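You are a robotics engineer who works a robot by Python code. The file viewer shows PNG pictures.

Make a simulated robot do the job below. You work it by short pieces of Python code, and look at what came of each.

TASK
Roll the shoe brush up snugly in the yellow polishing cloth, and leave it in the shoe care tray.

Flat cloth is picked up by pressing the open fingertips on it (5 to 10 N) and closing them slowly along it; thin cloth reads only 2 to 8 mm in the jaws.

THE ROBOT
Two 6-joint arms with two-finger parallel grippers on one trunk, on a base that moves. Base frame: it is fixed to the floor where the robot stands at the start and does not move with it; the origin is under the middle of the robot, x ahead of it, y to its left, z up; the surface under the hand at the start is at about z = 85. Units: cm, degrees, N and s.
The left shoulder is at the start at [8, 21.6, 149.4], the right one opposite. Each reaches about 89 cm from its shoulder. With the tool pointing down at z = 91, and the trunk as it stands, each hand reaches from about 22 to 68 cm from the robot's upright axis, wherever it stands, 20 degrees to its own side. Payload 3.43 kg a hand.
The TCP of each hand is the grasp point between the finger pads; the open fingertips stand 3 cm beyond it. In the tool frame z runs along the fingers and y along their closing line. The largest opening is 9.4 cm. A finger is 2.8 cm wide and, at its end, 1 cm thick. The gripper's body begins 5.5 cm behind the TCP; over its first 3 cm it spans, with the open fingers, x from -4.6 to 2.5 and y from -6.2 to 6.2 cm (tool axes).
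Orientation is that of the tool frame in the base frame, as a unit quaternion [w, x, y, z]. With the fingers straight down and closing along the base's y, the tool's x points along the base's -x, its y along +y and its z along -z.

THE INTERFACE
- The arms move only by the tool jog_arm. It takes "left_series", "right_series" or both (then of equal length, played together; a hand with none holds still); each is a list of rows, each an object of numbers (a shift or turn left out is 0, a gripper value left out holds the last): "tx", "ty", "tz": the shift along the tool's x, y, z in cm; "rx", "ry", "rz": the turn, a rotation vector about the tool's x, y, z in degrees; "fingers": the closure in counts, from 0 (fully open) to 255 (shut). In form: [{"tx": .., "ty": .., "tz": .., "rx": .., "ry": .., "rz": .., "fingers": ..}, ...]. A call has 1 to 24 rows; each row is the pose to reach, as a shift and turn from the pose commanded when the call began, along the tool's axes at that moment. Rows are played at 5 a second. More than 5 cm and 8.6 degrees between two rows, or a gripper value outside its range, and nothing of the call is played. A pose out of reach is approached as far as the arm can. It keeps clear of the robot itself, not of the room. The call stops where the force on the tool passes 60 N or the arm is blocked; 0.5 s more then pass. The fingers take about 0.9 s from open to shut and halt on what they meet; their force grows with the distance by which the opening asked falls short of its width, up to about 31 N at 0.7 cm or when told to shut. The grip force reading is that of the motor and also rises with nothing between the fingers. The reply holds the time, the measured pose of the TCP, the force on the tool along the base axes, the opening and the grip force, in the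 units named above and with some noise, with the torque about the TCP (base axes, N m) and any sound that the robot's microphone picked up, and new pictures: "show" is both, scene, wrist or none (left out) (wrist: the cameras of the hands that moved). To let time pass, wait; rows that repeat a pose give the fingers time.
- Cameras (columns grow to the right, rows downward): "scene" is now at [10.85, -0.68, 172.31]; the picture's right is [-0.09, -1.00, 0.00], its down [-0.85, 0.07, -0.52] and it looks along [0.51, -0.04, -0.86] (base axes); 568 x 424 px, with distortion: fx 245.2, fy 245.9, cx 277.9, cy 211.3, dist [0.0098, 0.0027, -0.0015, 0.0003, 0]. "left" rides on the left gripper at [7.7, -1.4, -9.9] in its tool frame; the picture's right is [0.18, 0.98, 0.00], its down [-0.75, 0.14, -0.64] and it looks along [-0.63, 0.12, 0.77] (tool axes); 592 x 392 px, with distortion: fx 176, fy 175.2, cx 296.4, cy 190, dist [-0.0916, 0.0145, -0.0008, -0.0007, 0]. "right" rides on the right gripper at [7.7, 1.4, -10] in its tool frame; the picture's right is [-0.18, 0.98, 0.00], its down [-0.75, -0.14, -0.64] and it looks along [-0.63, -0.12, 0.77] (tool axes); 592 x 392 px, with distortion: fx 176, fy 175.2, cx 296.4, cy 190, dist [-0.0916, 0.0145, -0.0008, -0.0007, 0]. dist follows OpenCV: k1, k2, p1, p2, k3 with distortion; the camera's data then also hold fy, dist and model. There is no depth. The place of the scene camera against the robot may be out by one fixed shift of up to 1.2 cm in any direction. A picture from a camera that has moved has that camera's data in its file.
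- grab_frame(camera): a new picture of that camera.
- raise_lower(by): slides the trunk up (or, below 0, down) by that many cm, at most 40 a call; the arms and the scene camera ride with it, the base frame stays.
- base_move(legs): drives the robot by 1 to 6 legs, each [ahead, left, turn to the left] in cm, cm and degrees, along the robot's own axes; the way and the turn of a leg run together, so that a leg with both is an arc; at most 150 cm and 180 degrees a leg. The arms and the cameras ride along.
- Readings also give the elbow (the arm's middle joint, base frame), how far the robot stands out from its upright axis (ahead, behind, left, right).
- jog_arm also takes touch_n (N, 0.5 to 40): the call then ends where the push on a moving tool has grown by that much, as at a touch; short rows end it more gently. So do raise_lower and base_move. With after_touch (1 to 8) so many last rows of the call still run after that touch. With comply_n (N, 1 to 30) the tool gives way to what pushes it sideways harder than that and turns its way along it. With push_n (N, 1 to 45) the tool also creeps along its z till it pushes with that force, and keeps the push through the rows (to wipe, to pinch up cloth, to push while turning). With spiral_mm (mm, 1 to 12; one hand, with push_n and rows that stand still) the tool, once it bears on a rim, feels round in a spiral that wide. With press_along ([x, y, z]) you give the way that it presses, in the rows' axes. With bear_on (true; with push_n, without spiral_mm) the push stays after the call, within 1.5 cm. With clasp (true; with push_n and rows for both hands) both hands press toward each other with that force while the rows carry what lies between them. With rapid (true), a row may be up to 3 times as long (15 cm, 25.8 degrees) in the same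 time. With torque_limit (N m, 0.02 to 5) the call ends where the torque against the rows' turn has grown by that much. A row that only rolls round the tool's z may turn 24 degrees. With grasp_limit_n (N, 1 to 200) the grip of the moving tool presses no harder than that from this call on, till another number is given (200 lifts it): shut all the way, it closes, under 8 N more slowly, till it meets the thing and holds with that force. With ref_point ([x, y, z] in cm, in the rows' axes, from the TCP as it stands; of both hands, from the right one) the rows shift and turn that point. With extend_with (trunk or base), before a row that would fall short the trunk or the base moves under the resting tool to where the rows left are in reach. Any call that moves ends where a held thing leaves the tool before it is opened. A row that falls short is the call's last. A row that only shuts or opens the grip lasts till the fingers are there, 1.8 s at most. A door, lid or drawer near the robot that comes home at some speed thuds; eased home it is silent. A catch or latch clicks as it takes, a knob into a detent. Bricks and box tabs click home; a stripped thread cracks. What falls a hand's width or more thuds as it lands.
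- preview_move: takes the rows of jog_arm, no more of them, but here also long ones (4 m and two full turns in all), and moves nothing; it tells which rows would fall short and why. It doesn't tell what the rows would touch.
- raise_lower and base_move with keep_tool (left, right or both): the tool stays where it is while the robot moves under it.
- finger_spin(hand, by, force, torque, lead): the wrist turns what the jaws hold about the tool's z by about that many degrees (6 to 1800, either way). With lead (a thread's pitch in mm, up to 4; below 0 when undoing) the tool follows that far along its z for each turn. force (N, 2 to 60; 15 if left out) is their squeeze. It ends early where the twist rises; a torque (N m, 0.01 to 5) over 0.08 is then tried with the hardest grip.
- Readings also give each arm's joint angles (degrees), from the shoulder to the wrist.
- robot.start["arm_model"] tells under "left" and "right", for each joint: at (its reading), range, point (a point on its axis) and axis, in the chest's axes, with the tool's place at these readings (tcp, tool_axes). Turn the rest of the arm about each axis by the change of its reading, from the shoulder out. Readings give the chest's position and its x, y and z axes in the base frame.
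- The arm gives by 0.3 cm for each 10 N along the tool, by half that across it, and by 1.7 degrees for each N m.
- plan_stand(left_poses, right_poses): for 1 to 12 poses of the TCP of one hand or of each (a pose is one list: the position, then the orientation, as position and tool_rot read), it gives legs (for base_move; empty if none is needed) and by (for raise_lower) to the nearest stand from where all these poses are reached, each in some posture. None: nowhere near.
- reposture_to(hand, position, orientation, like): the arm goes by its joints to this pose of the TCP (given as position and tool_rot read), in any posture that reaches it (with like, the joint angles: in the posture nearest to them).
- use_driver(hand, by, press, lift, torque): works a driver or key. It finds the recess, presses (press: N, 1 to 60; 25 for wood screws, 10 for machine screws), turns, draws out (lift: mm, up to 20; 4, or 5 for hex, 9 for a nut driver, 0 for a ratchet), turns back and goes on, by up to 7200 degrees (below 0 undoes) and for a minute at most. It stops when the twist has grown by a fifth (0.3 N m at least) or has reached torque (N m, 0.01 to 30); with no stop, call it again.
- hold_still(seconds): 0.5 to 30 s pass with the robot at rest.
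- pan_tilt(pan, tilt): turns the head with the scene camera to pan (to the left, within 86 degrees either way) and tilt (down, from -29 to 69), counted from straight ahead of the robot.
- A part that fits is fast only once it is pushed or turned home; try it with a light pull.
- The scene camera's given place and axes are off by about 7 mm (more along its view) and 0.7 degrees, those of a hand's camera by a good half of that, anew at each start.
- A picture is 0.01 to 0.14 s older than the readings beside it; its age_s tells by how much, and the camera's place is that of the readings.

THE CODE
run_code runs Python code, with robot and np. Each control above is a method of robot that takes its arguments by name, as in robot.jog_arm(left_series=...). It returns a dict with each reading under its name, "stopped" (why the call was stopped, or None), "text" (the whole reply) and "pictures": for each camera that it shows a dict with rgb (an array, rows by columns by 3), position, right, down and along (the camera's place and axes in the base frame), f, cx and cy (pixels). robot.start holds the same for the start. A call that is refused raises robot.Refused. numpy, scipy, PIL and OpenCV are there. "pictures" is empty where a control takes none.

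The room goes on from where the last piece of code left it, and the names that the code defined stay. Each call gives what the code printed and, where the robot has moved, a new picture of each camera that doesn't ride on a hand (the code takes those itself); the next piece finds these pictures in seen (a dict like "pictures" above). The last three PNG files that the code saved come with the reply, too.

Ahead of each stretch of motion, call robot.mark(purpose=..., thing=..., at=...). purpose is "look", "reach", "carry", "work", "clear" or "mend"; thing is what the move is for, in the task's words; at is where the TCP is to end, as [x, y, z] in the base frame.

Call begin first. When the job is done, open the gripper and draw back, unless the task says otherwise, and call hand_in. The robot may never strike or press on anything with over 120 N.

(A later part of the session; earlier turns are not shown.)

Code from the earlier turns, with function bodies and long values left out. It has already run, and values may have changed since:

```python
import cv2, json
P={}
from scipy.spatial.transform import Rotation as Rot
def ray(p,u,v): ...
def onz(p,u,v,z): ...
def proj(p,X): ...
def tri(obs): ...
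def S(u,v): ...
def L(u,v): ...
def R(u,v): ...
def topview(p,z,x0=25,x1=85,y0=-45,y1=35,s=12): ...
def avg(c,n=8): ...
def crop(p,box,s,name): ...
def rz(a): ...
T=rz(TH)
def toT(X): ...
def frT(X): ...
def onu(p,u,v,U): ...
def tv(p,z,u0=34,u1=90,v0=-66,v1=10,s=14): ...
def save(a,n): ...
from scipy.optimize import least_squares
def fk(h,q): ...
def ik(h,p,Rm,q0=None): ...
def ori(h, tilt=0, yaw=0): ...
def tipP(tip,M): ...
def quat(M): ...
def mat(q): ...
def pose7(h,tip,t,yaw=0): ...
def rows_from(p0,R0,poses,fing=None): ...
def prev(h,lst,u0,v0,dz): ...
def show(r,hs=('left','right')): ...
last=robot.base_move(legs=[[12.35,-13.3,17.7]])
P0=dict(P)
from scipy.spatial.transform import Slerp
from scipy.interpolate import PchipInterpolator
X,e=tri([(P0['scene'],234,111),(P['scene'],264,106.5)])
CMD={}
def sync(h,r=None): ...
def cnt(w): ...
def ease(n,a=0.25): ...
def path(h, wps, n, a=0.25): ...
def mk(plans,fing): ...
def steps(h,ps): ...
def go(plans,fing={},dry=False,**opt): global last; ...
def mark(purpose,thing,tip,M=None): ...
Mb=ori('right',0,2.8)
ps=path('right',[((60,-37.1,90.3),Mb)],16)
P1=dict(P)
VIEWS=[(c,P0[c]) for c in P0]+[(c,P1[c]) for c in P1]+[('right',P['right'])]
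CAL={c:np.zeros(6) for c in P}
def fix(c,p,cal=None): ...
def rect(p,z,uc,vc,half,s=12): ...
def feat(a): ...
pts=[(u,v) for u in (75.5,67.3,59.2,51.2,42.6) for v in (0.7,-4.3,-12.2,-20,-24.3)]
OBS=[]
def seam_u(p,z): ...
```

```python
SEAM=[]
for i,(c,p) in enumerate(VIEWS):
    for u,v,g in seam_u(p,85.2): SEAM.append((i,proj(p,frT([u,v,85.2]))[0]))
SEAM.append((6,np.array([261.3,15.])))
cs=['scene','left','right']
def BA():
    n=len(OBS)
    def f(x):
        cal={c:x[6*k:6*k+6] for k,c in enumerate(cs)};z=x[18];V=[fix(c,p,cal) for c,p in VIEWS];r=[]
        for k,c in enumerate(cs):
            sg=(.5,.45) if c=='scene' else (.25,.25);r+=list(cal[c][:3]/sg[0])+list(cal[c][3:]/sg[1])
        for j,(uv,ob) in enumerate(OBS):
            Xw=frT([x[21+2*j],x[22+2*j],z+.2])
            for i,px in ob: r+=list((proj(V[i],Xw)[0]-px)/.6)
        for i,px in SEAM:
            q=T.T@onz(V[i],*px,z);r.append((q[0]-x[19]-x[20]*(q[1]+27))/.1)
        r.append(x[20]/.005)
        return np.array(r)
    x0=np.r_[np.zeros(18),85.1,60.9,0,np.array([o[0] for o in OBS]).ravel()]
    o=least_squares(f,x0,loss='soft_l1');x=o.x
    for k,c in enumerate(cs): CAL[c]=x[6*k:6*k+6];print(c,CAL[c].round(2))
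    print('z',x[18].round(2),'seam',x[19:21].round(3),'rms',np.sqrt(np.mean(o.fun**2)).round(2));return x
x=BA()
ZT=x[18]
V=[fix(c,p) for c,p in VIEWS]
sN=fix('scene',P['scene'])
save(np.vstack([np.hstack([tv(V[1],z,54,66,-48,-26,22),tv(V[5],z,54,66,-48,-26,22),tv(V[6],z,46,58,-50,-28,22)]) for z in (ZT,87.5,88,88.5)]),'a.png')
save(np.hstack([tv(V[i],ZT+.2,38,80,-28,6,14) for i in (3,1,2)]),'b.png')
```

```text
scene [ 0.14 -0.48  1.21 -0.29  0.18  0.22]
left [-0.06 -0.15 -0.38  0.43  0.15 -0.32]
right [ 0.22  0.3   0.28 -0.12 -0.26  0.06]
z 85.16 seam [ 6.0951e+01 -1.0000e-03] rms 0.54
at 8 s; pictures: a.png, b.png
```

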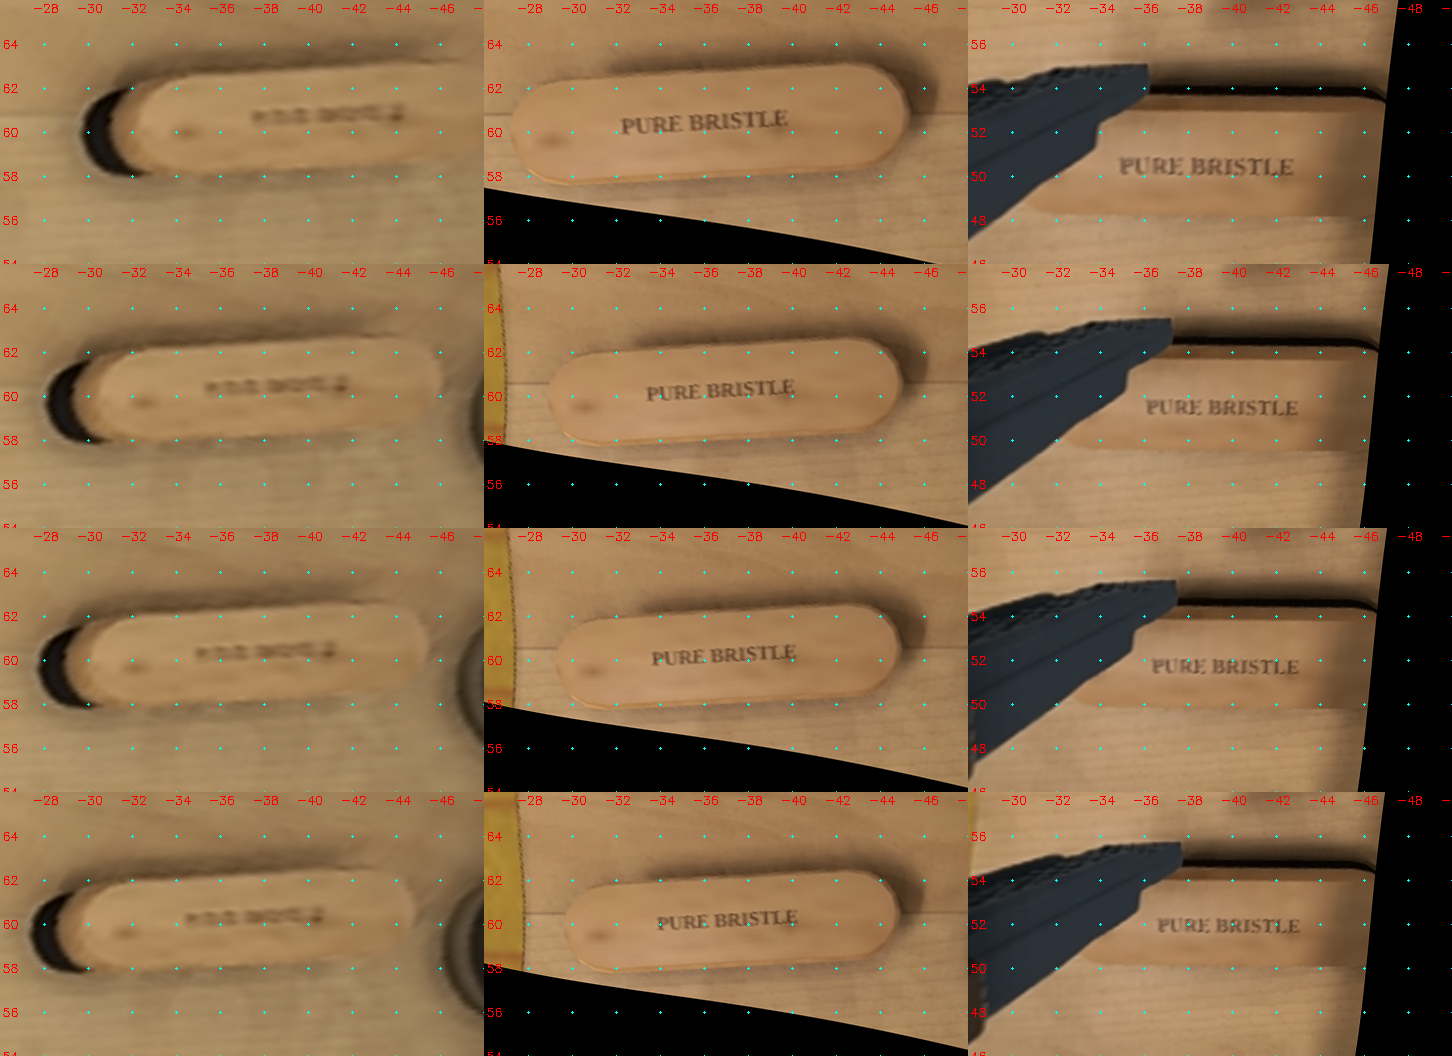

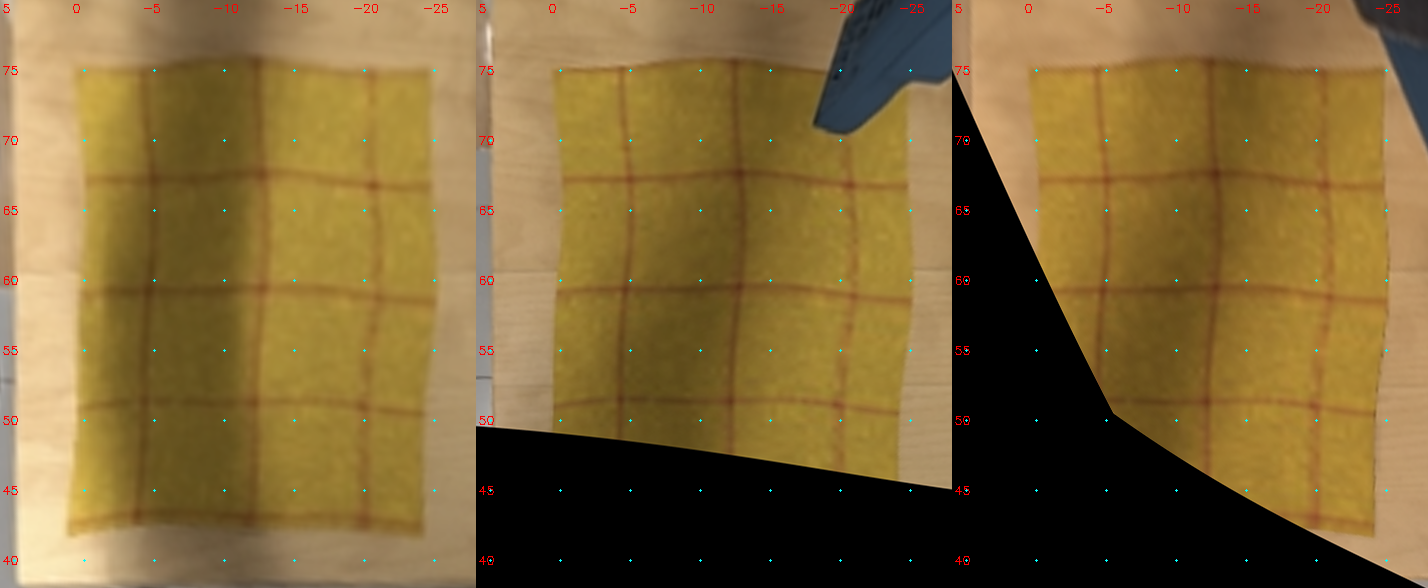

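```python
def snap(n=4,cams=('scene','left','right')):
    for c in cams: P[c]=fix(c,avg(c,n))
def big(c,name,f=2): save(cv2.resize(P[c]['rgb'],None,fx=f,fy=f,interpolation=cv2.INTER_CUBIC),name)
mark('reach','shoe brush',(52.05,-39.9,86.3))
ps=path('right',[((53.3,-39.5,90.3),ori('right',5,.5)),((52.1,-39.9,89.0),ori('right',3,0)),((52.05,-39.9,86.3),ori('right',0,0))],11)
go({'right':ps})
snap()
big('right','a.png')
save(tv(P['right'],88.6,44,60,-50,-28,30),'b.png')
```

```text
t 10.4 stopped None
right tcp [ 51.92 -39.61  89.43] tip [ 51.92 -39.61  86.43] tilt 0.0 x [-0.002 -1.     0.   ] F [ 0.3  -0.72  0.6 ] w 7.21 gf 0.1 q [5.6, -1.8, 0.0, 110.5, -0.1, -108.8, -95.5]
at 10 s; pictures: scene, a.png, b.png
```

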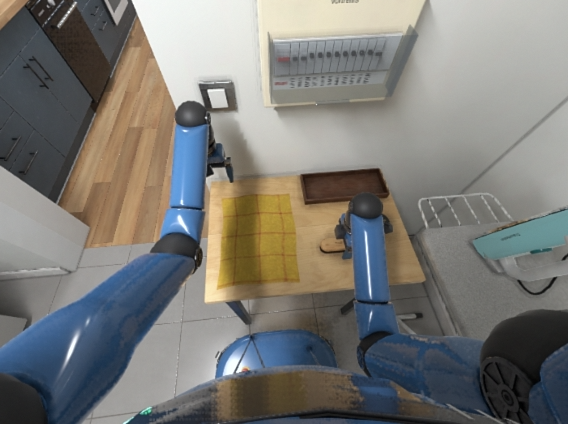

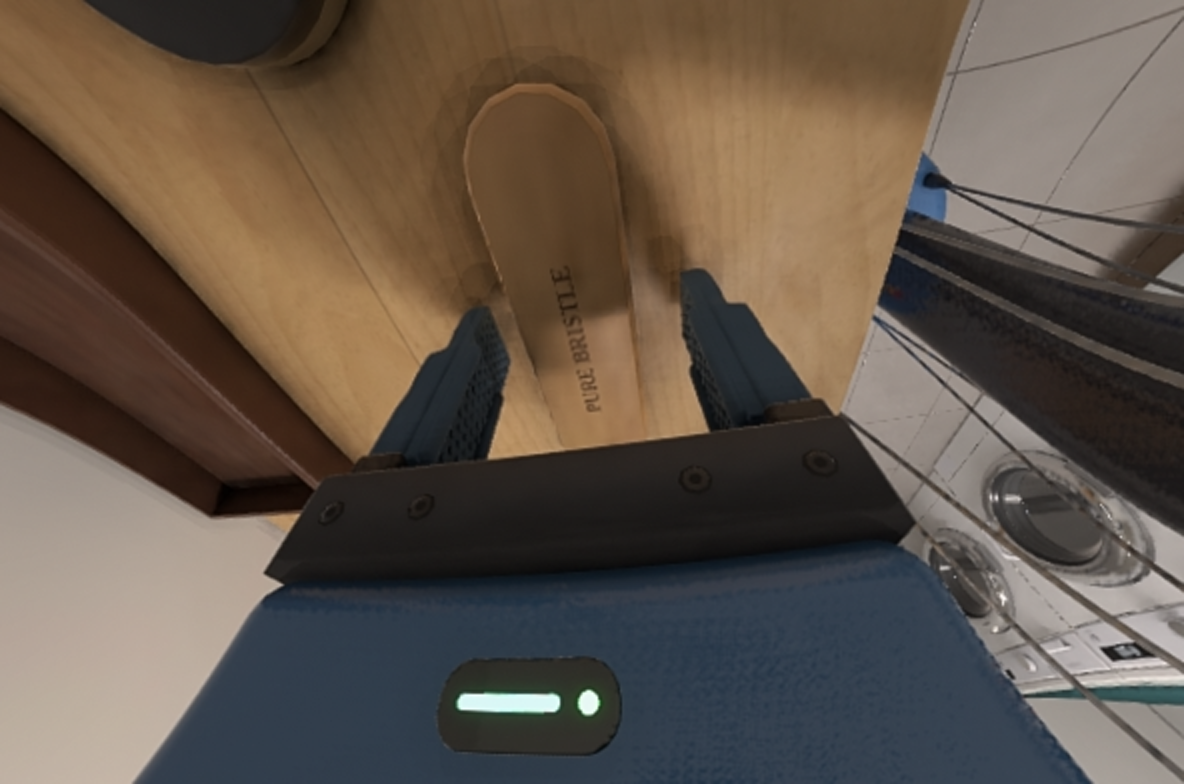

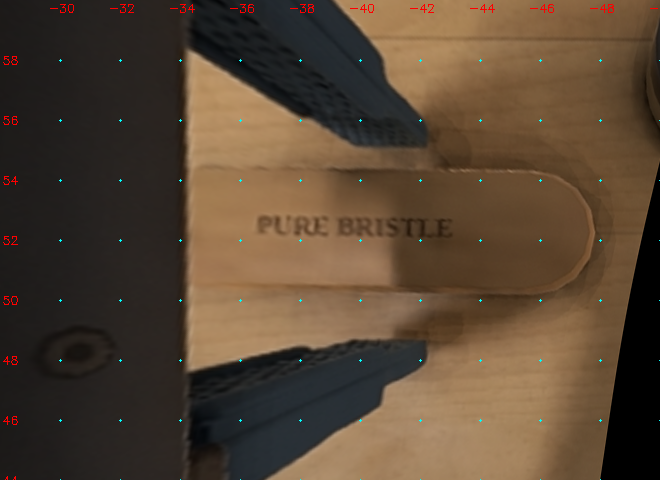

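```python
sync('right')
ps=path('right',[((52.35,-39.9,86.4),ori('right',0,-.3))],2)
ps=ps+[ps[-1]]
go({'right':ps},{'right':[cnt(6.2),cnt(5.2),255]},grasp_limit_n=15)
snap()
big('right','a.png')
save(tv(P['right'],88.6,44,60,-50,-28,30),'b.png')
```

```text
t 12.2 stopped None
right tcp [ 52.41 -39.95  89.26] tip [ 52.4  -39.95  86.26] tilt -0.3 x [-0.002 -1.     0.001] F [-0.23  0.6  -0.1 ] w 4.28 gf 14.6 q [6.1, -1.0, 0.0, 109.5, -0.1, -108.7, -96.0]
at 12 s; pictures: scene, a.png, b.png
```

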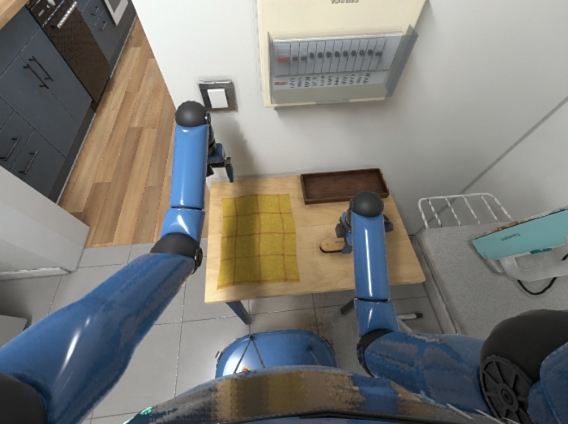

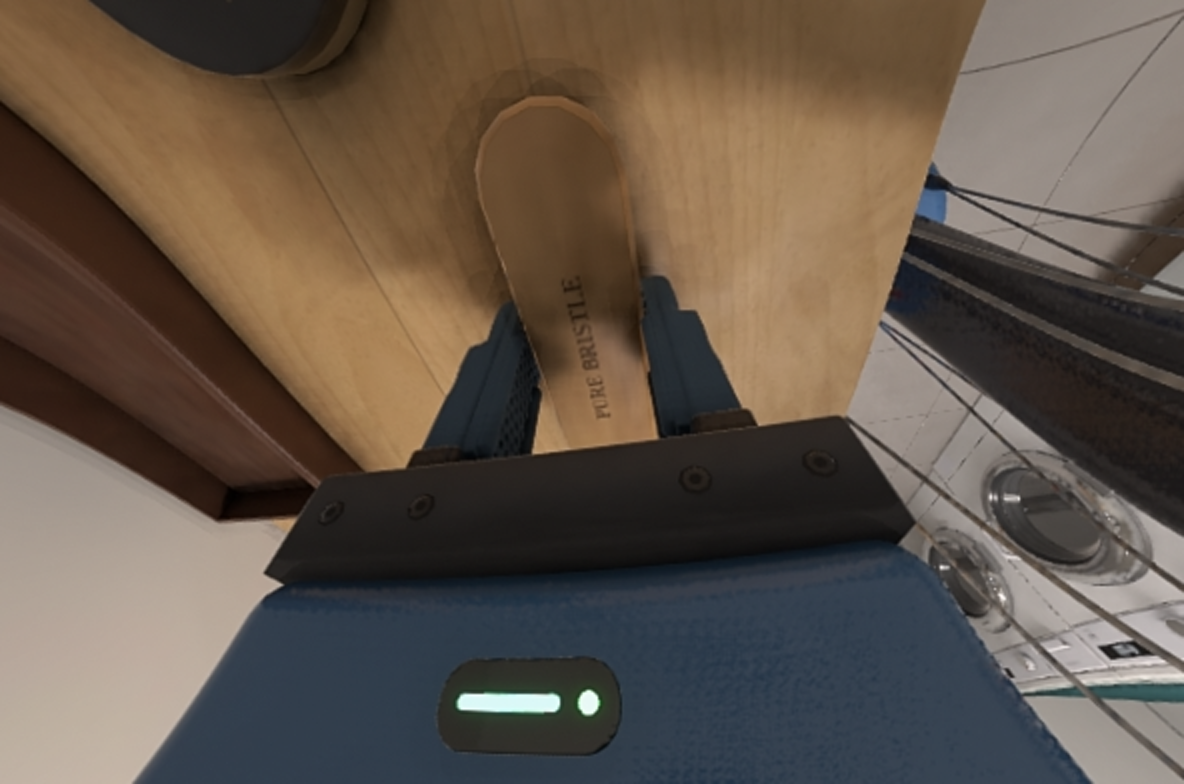

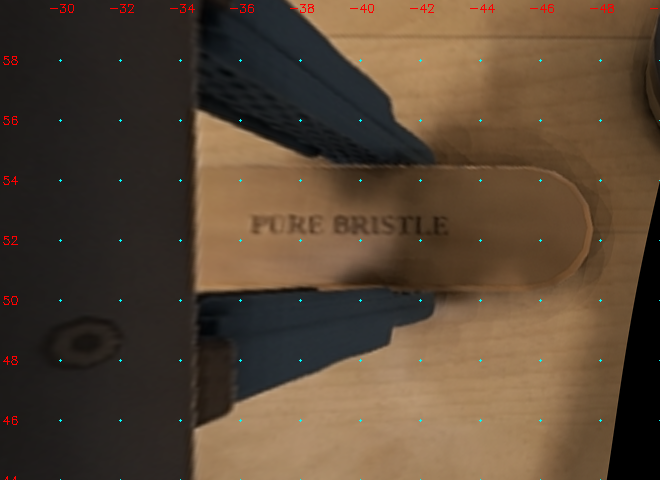

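```python
sync('right');sync('left')
M0=ori('right')
mark('carry','shoe brush',(61.4,-12.1,86.4))
pr=path('right',[((52.9,-38.6,88.4),M0),((57,-26,89.6),M0),((61.1,-13.2,88.6),M0),((61.4,-12.1,87.0),M0)],17)
pl=path('left',[((73,0,90.5),ori('left'))],17)
go({'right':pr,'left':pl},{'left':list(np.linspace(0,cnt(4.0),17))})
r=robot.jog_arm(right_series=[{'tz':.3},{'tz':.6},{'tz':.8},{'tz':1.0}],touch_n=2);last=r;show(r);sync('right')
snap()
big('right','a.png');big('left','b.png')
```

```text
t 16.2 stopped None
right tcp [ 61.33 -12.11  90.22] tip [ 61.34 -12.1   87.22] tilt 0.2 x [-0.002 -1.    -0.002] F [-0.12 -0.7  -0.6 ] w 4.27 gf 14.0 q [-29.3, 23.0, 0.0, 79.2, 0.0, -101.9, -60.6]
left tcp [7.290e+01 6.000e-02 9.348e+01] tip [7.290e+01 6.000e-02 9.048e+01] tilt 0.0 x [-0.001  1.     0.   ] F [-1.49 -0.06 -0.3 ] w 4.0 gf 0.0 q [-7.1, 33.9, 0.0, 67.4, -0.1, -101.2, -82.9]
t 17.6 stopped stopped in row 4 (right hand): the force on the tool changed by as much as was asked; the commanded pose now lies on the row's line, as far along as the tool got
left tcp [7.291e+01 7.000e-02 9.347e+01] tip [7.291e+01 8.000e-02 9.047e+01] tilt -0.0 x [-0.003  1.     0.004] F [-0.39  0.75 -1.1 ] w 4.0 gf 0.1 q [-7.1, 33.9, 0.0, 67.4, -0.1, -101.2, -82.8]
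right tcp [ 61.52 -12.25  89.42] tip [ 61.53 -12.25  86.42] tilt 0.2 x [-0.002 -1.     0.   ] F [0.21 0.67 1.  ] w 4.27 gf 14.7 q [-29.2, 22.9, 0.0, 77.9, 0.0, -100.6, -60.6]
at 18 s; pictures: scene, a.png, b.png
```

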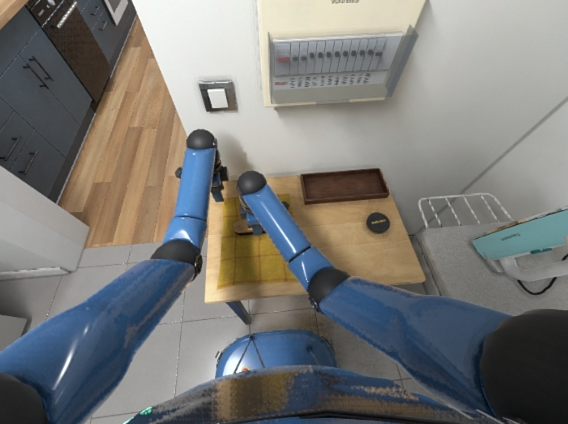

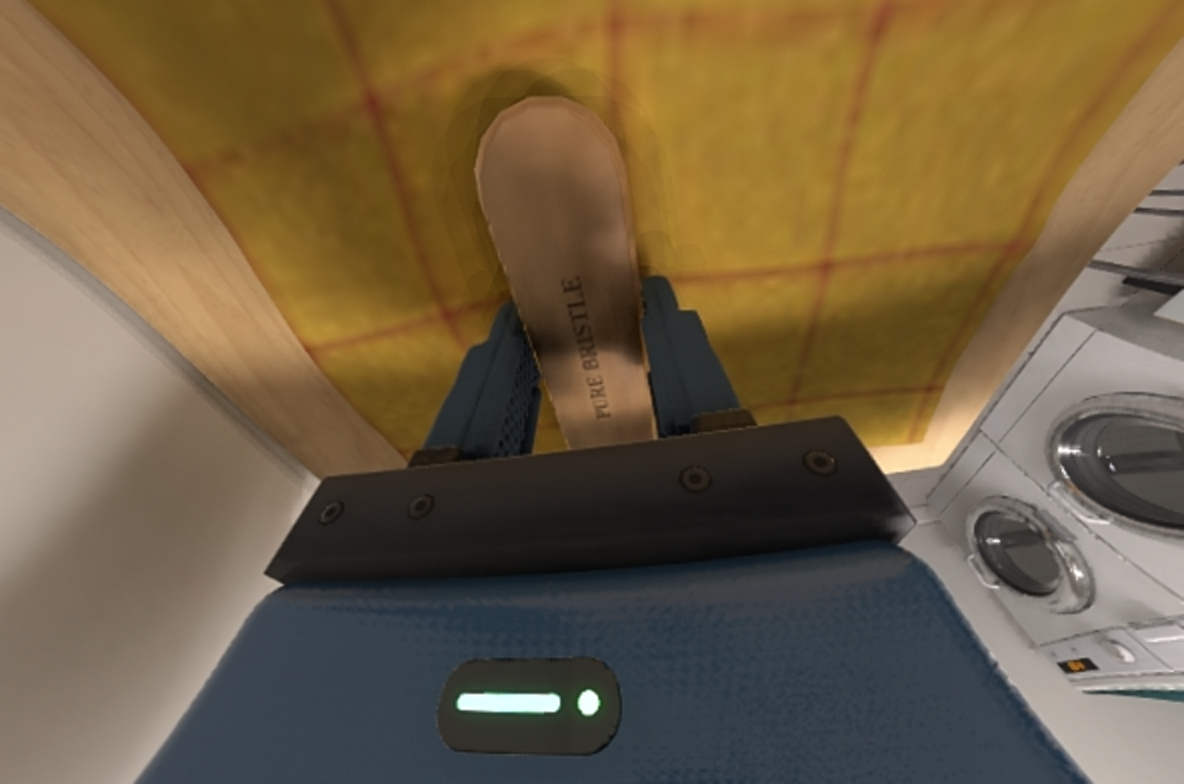

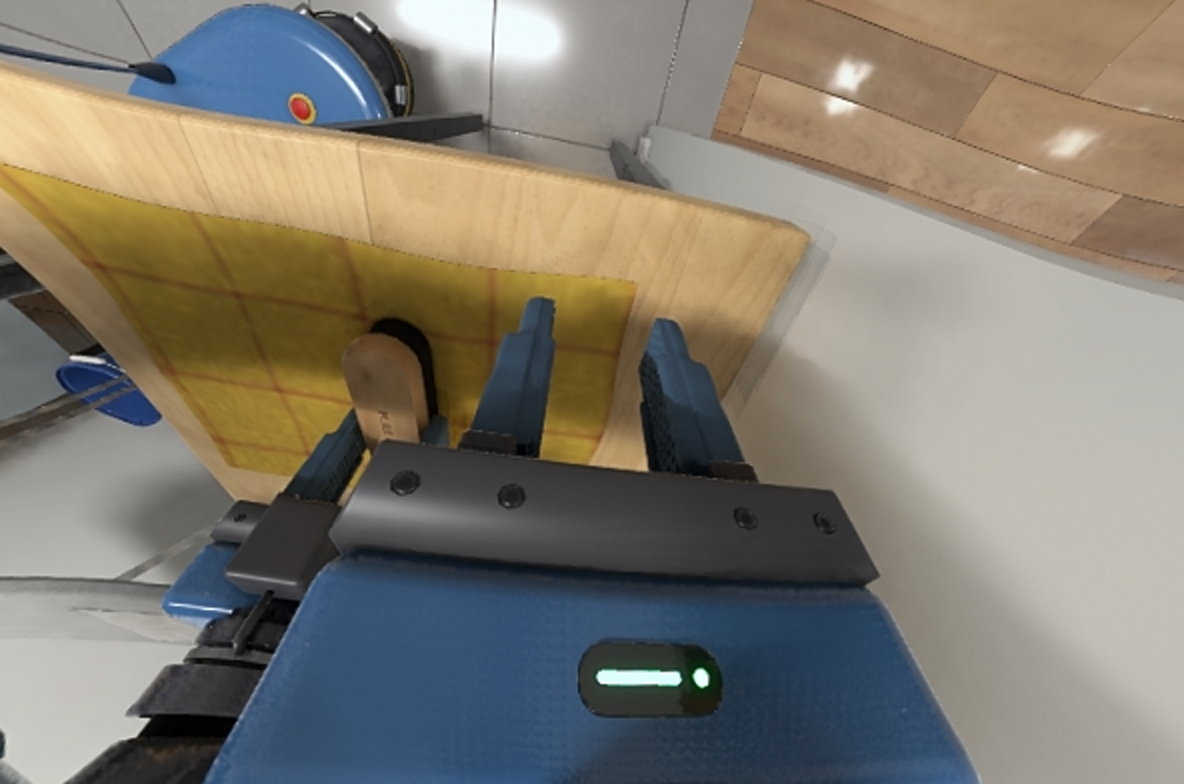

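```python
save(tv(P['left'],ZT+.15,54,80,-16,6,40),'a.png')
save(tv(P['right'],ZT+.15,40,80,-26,0,26),'b.png')
a=tv(P['left'],ZT+.15,50,75,-2,2,40).astype(float)
y=a[...,1]-a[...,2]; y=cv2.GaussianBlur(y,(0,0),2)
es=[]
for r_i in range(5,a.shape[0]-5,10):
    g=np.diff(-a[r_i-3:r_i+4,:,2].mean(0));g=np.convolve(g,np.ones(7),'same');g[:45]=0;k=np.argmax(g);es.append((round(75-r_i/40,2),round(2-k/40,2)))
print(es)
```

```text
[(74.88, np.float64(0.73)), (74.62, np.float64(0.7)), (74.38, np.float64(0.73)), (74.12, np.float64(0.7)), (73.88, np.float64(0.68)), (73.62, np.float64(0.68)), (73.38, np.float64(0.7)), (73.12, np.float64(0.55)), (72.88, np.float64(0.62)), (72.62, np.float64(0.55)), (72.38, np.float64(0.6)), (72.12, np.float64(0.5)), (71.88, np.float64(0.45)), (71.62, np.float64(0.48)), (71.38, np.float64(0.43)), (71.12, np.float64(0.4)), (70.88, np.float64(0.38)), (70.62, np.float64(0.3)), (70.38, np.float64(0.27)), (70.12, np.float64(0.3)), (69.88, np.float64(0.25)), (69.62, np.float64(0.23)), (69.38, np.float64(0.18)), (69.12, np.float64(0.12)), (68.88, np.float64(0.18)), (68.62, np.float64(0.15)), (68.38, np.float64(0.12)), (68.12, np.float64(0.05)), (67.88, np.float64(0.02)), (67.62, np.float64(0.07)), (67.38, np.float64(0.05)), (67.12, np.float64(0.0)), (66.88, np.float64(0.05)), (66.62, np.float64(0.02)), (66.38, np.float64(-0.02)), (66.12, np.float64(0.02)), (65.88, np.float64(0.0)), (65.62, np.float64(-0.02)), (65.38, np.float64(-0.08)), (65.12, np.float64(0.0)), (64.88, np.float64(-0.02)), (64.62, np.float64(0.02)), (64.38, np.float64(0.0)), (64.12, np.float64(0.05)), (63.88, np.float64(0.1)), (63.62, np.float64(0.07)), (63.38, np.float64(0.12)), (63.12, np.float64(0.1)), (62.88, np.float64(0.07)), (62.62, np.float64(0.15)), (62.38, np.float64(0.2)), (62.12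, np.float64(0.2)), (61.88, np.float64(0.23)), (61.62, np.float64(0.27)), (61.38, np.float64(0.25)), (61.12, np.float64(0.27)), (60.88, np.float64(0.32)), (60.62, np.float64(0.35)), (60.38, np.float64(0.35)), (60.12, np.float64(0.4)), (59.88, np.float64(0.4)), (59.62, np.float64(0.43)), (59.38, np.float64(0.4)), (59.12, np.float64(0.48)), (58.88, np.float64(0.45)), (58.62, np.float64(0.48)), (58.38, np.float64(0.48)), (58.12, np.float64(0.55)), (57.88, np.float64(0.57)), (57.62, np.float64(0.55)), (57.38, np.float64(0.55)), (57.12, np.float64(0.52)), (56.88, np.float64(0.57)), (56.62, np.float64(0.62)), (56.38, np.float64(0.57)), (56.12, np.float64(0.6)), (55.88, np.float64(0.65)), (55.62, np.float64(0.62)), (55.38, np.float64(0.65)), (55.12, np.float64(0.65)), (54.88, np.float64(0.62)), (54.62, np.float64(0.65)), (54.38, np.float64(0.62)), (54.12, np.float64(0.62)), (53.88, np.float64(0.6)), (53.62, np.float64(0.65)), (53.38, np.float64(0.62)), (53.12, np.float64(0.62)), (52.88, np.float64(0.62)), (52.62, np.float64(0.62)), (52.38, np.float64(0.68)), (52.12, np.float64(0.62)), (51.88, np.float64(0.62)), (51.62, np.float64(0.68)), (51.38, np.float64(0.65)), (51.12, np.float64(0.65)), (50.88, np.float64(0.6)), (50.62, np.float64(0.65)), (50.38, np.float64(0.7))]
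at 18 s; pictures: a.png, b.png
```

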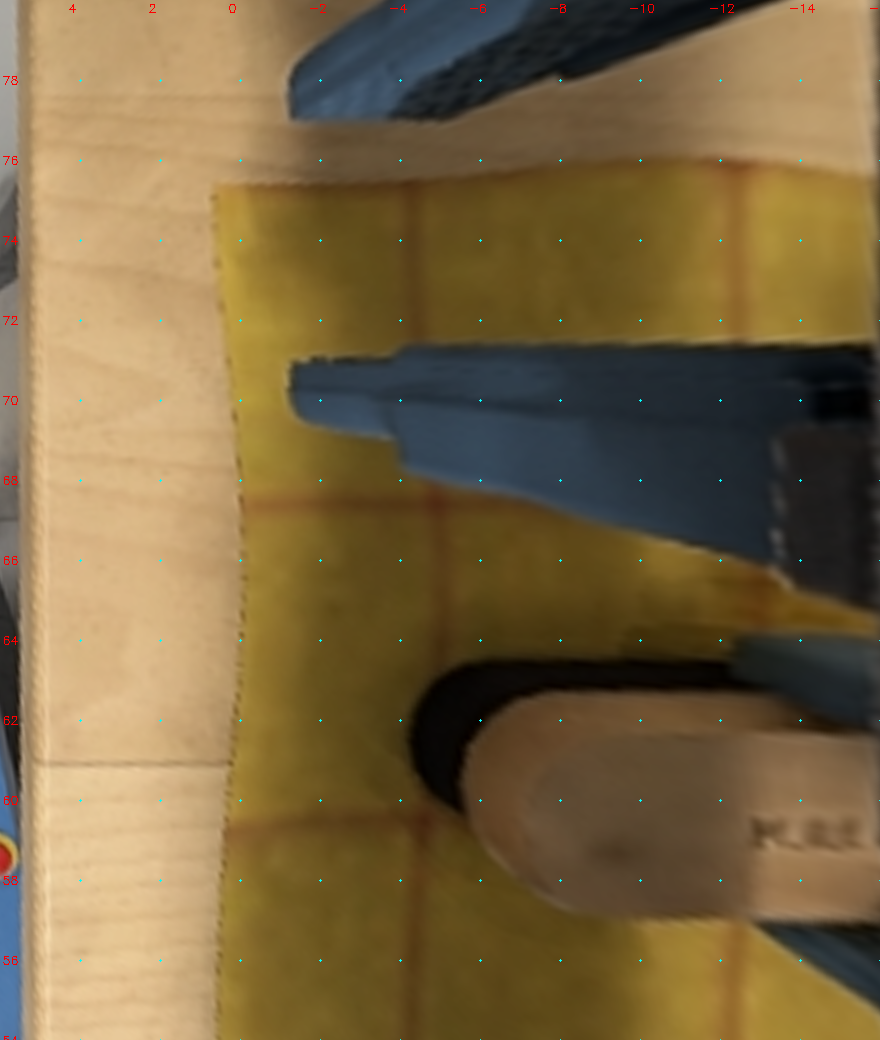

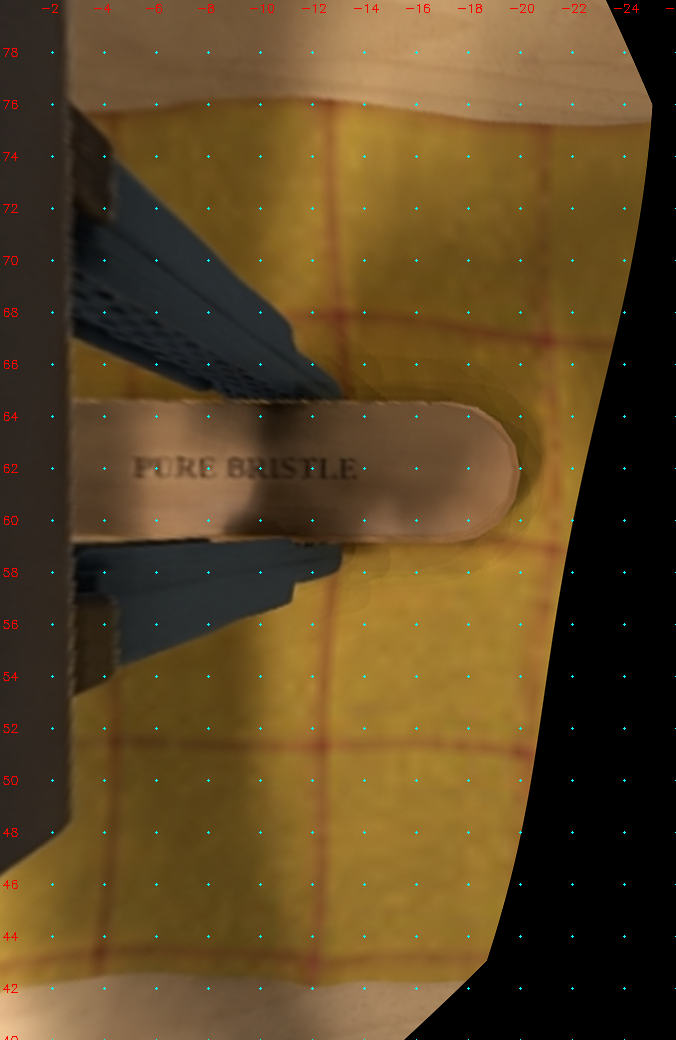

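```python
sync('right');sync('left')
ML=ori('left');MR=ori('right')
mark('clear','shoe brush',(61.5,-12.25,89.6))
go({'right':[CMD['right']]},{'right':[cnt(5.8)]})
mark('reach','yellow polishing cloth',(72.4,-19.8,85.8))
pr=path('right',[((61.7,-12.3,89.4),MR),((66,-16,90.2),MR),((71.6,-19.5,88.2),MR),((72.4,-19.8,85.8),MR)],15)
pl=path('left',[((72.55,-4.2,87.5),ML),((72.55,-4.6,85.8),ML)],9)
pl=[CMD['left']]*6+pl
go({'right':pr,'left':pl},{'right':[cnt(5.8)]*6+list(np.linspace(cnt(5.2),cnt(4.0),3))+[cnt(4.0)]*6})
snap()
big('right','a.png');big('left','b.png')
save(np.hstack([tv(P[c],ZT+.15,54,80,-26,2,24) for c in ('left','right')]),'c.png')
```

```text
t 18.4 stopped None
right tcp [ 61.54 -12.26  89.38] tip [ 61.55 -12.26  86.38] tilt 0.1 x [-0.002 -1.    -0.001] F [-0.29  0.09  0.3 ] w 5.79 gf 0.0 q [-29.2, 22.9, 0.0, 77.7, 0.0, -100.5, -60.6]
t 22.2 stopped None
right tcp [ 72.32 -19.73  88.69] tip [ 72.31 -19.73  85.69] tilt -0.2 x [-0.    -1.    -0.002] F [ 0.63  0.01 -0.5 ] w 4.0 gf 0.1 q [-17.0, 37.1, 0.0, 53.1, 0.2, -90.2, -73.0]
left tcp [72.66 -4.64 88.94] tip [72.65 -4.63 85.94] tilt -0.0 x [-0.003  1.     0.004] F [ 0.64 -0.31 -1.1 ] w 4.0 gf 0.0 q [-11.9, 34.7, 0.0, 57.7, -0.1, -92.3, -78.0]
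at 22 s; pictures: scene, a.png, b.png, c.png
```

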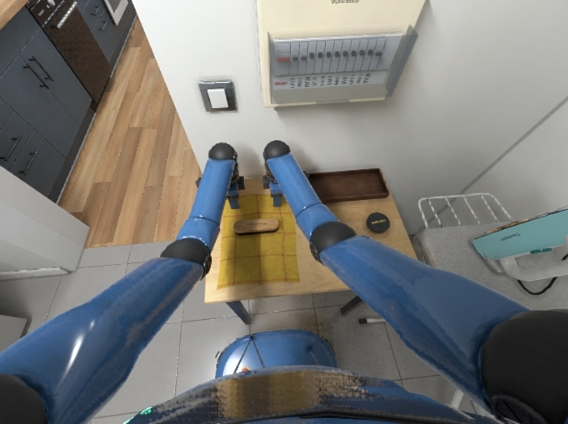

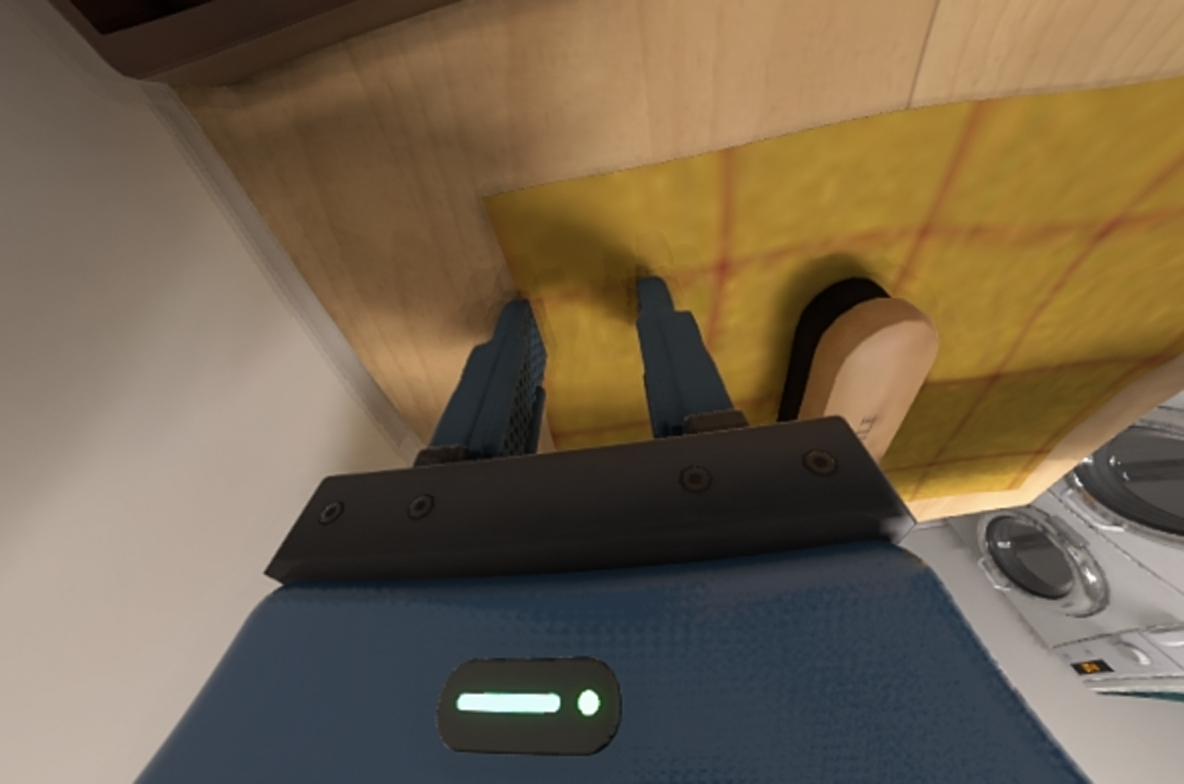

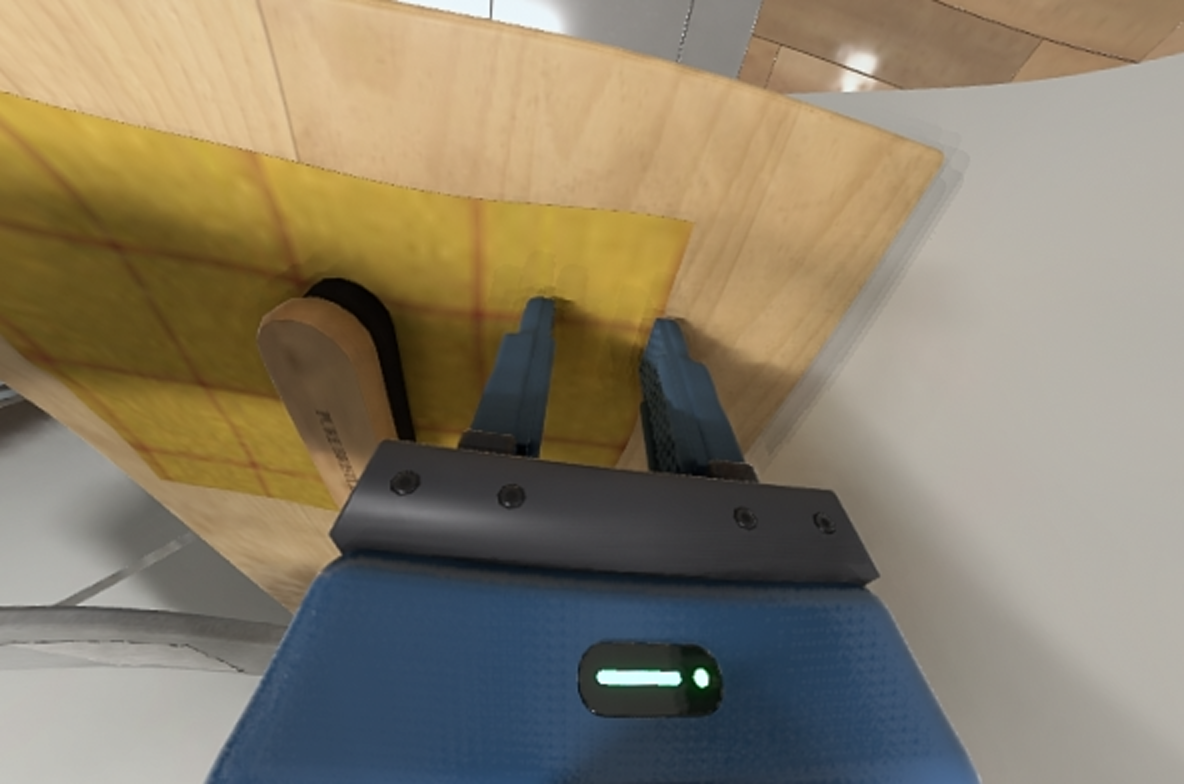

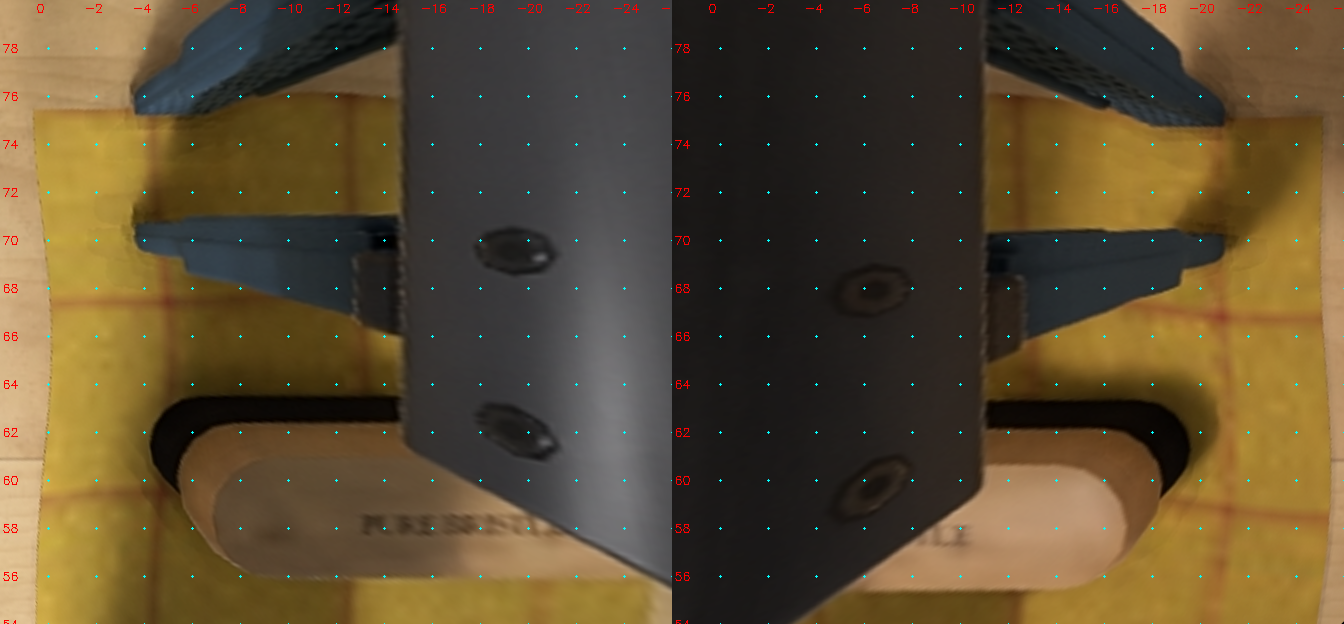

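```python
sync('right');sync('left')
mark('reach','yellow polishing cloth',(70.1,-19.8,85.3))
plans={};ws=[4.0]*6+list(np.linspace(3.6,0.4,9))+[0,0,0]
for h,M in (('left',ML),('right',MR)):
    p0=CMD[h][0].copy();ps=[]
    zt=88.45
    for i in range(len(ws)):
        p=p0.copy();k=min(1,(i+1)/2);p[0]-=.45*k;p[2]=p0[2]+(zt-p0[2])*k
        wl=ws[max(0,i-1)];p[0]-=(4.0-max(wl,.3))/2
        ps.append((p,M))
    plans[h]=ps
f=[cnt(w) for w in ws]
go(plans,{'left':f,'right':f},push_n=7,grasp_limit_n=22)
print(last['text'])
snap()
big('right','a.png');big('left','b.png');crop(P['scene'],(190,140,330,310),6,'c.png')
```

```text
t 26.7 stopped None
left tcp [70.5  -4.67 88.13] tip [70.54 -4.68 85.13] tilt 0.7 x [ 0.004  1.    -0.006] F [ 0.29 -0.41  8.6 ] w 0.18 gf 18.7 q [-12.3, 29.9, 0.0, 64.1, 0.2, -93.4, -77.9]
right tcp [ 70.06 -19.68  87.99] tip [ 70.1  -19.67  84.99] tilt 0.9 x [ 0.001 -1.    -0.002] F [ 1.84 -0.16  7.  ] w 0.2 gf 18.9 q [-17.8, 32.0, 0.0, 60.7, -0.2, -91.9, -72.3]
time_s: 26.7
left_position: [68.64, 16.75, 88.13]
left_tool_rot: [0.006, 0.593, 0.805, 0.003]
left_force: [0.4, -0.3, 8.6]
left_wrist_torque: [0.03, -0.04, 0.01]
left_gripper_width: 0.18
left_gripper_force: 18.7
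left_joint angles: [-12.3, 29.9, 0.0, 64.1, 0.2, -93.4, -77.9]
left_elbow: [36.32, 14.15, 110.07]
right_position: [72.73, 2.3, 87.99]
right_tool_rot: [-0.007, 0.807, -0.591, 0.004]
right_force: [1.8, 0.4, 7.0]
right_wrist_torque: [0.01, -0.03, 0.04]
right_gripper_width: 0.2
right_gripper_force: 18.9
right_joint angles: [-17.8, 32.0, 0.0, 60.7, -0.2, -91.9, -72.3]
right_elbow: [46.61, -16.47, 110.83]
left joints allow a turn about the tool's z of: [90.0, -250.0]
right joints allow a turn about the tool's z of: [240.0, -100.0]
trunk travel left (down, up): [-72.7, 11.3]
robot x, y, heading: [14.12, -10.89, 17.6]
stands out: [64.9, 39.9, 34.8, 37.8]
chest position: [14.11, -11.1, 139.57]
chest axes: [[0.9535, 0.3014, 0.001], [-0.3014, 0.9535, 0.0], [-0.0009, -0.0003, 1.0]]
head pan, tilt: [-5.0, 58.9]
at 27 s; pictures: scene, a.png, b.png, c.png
```

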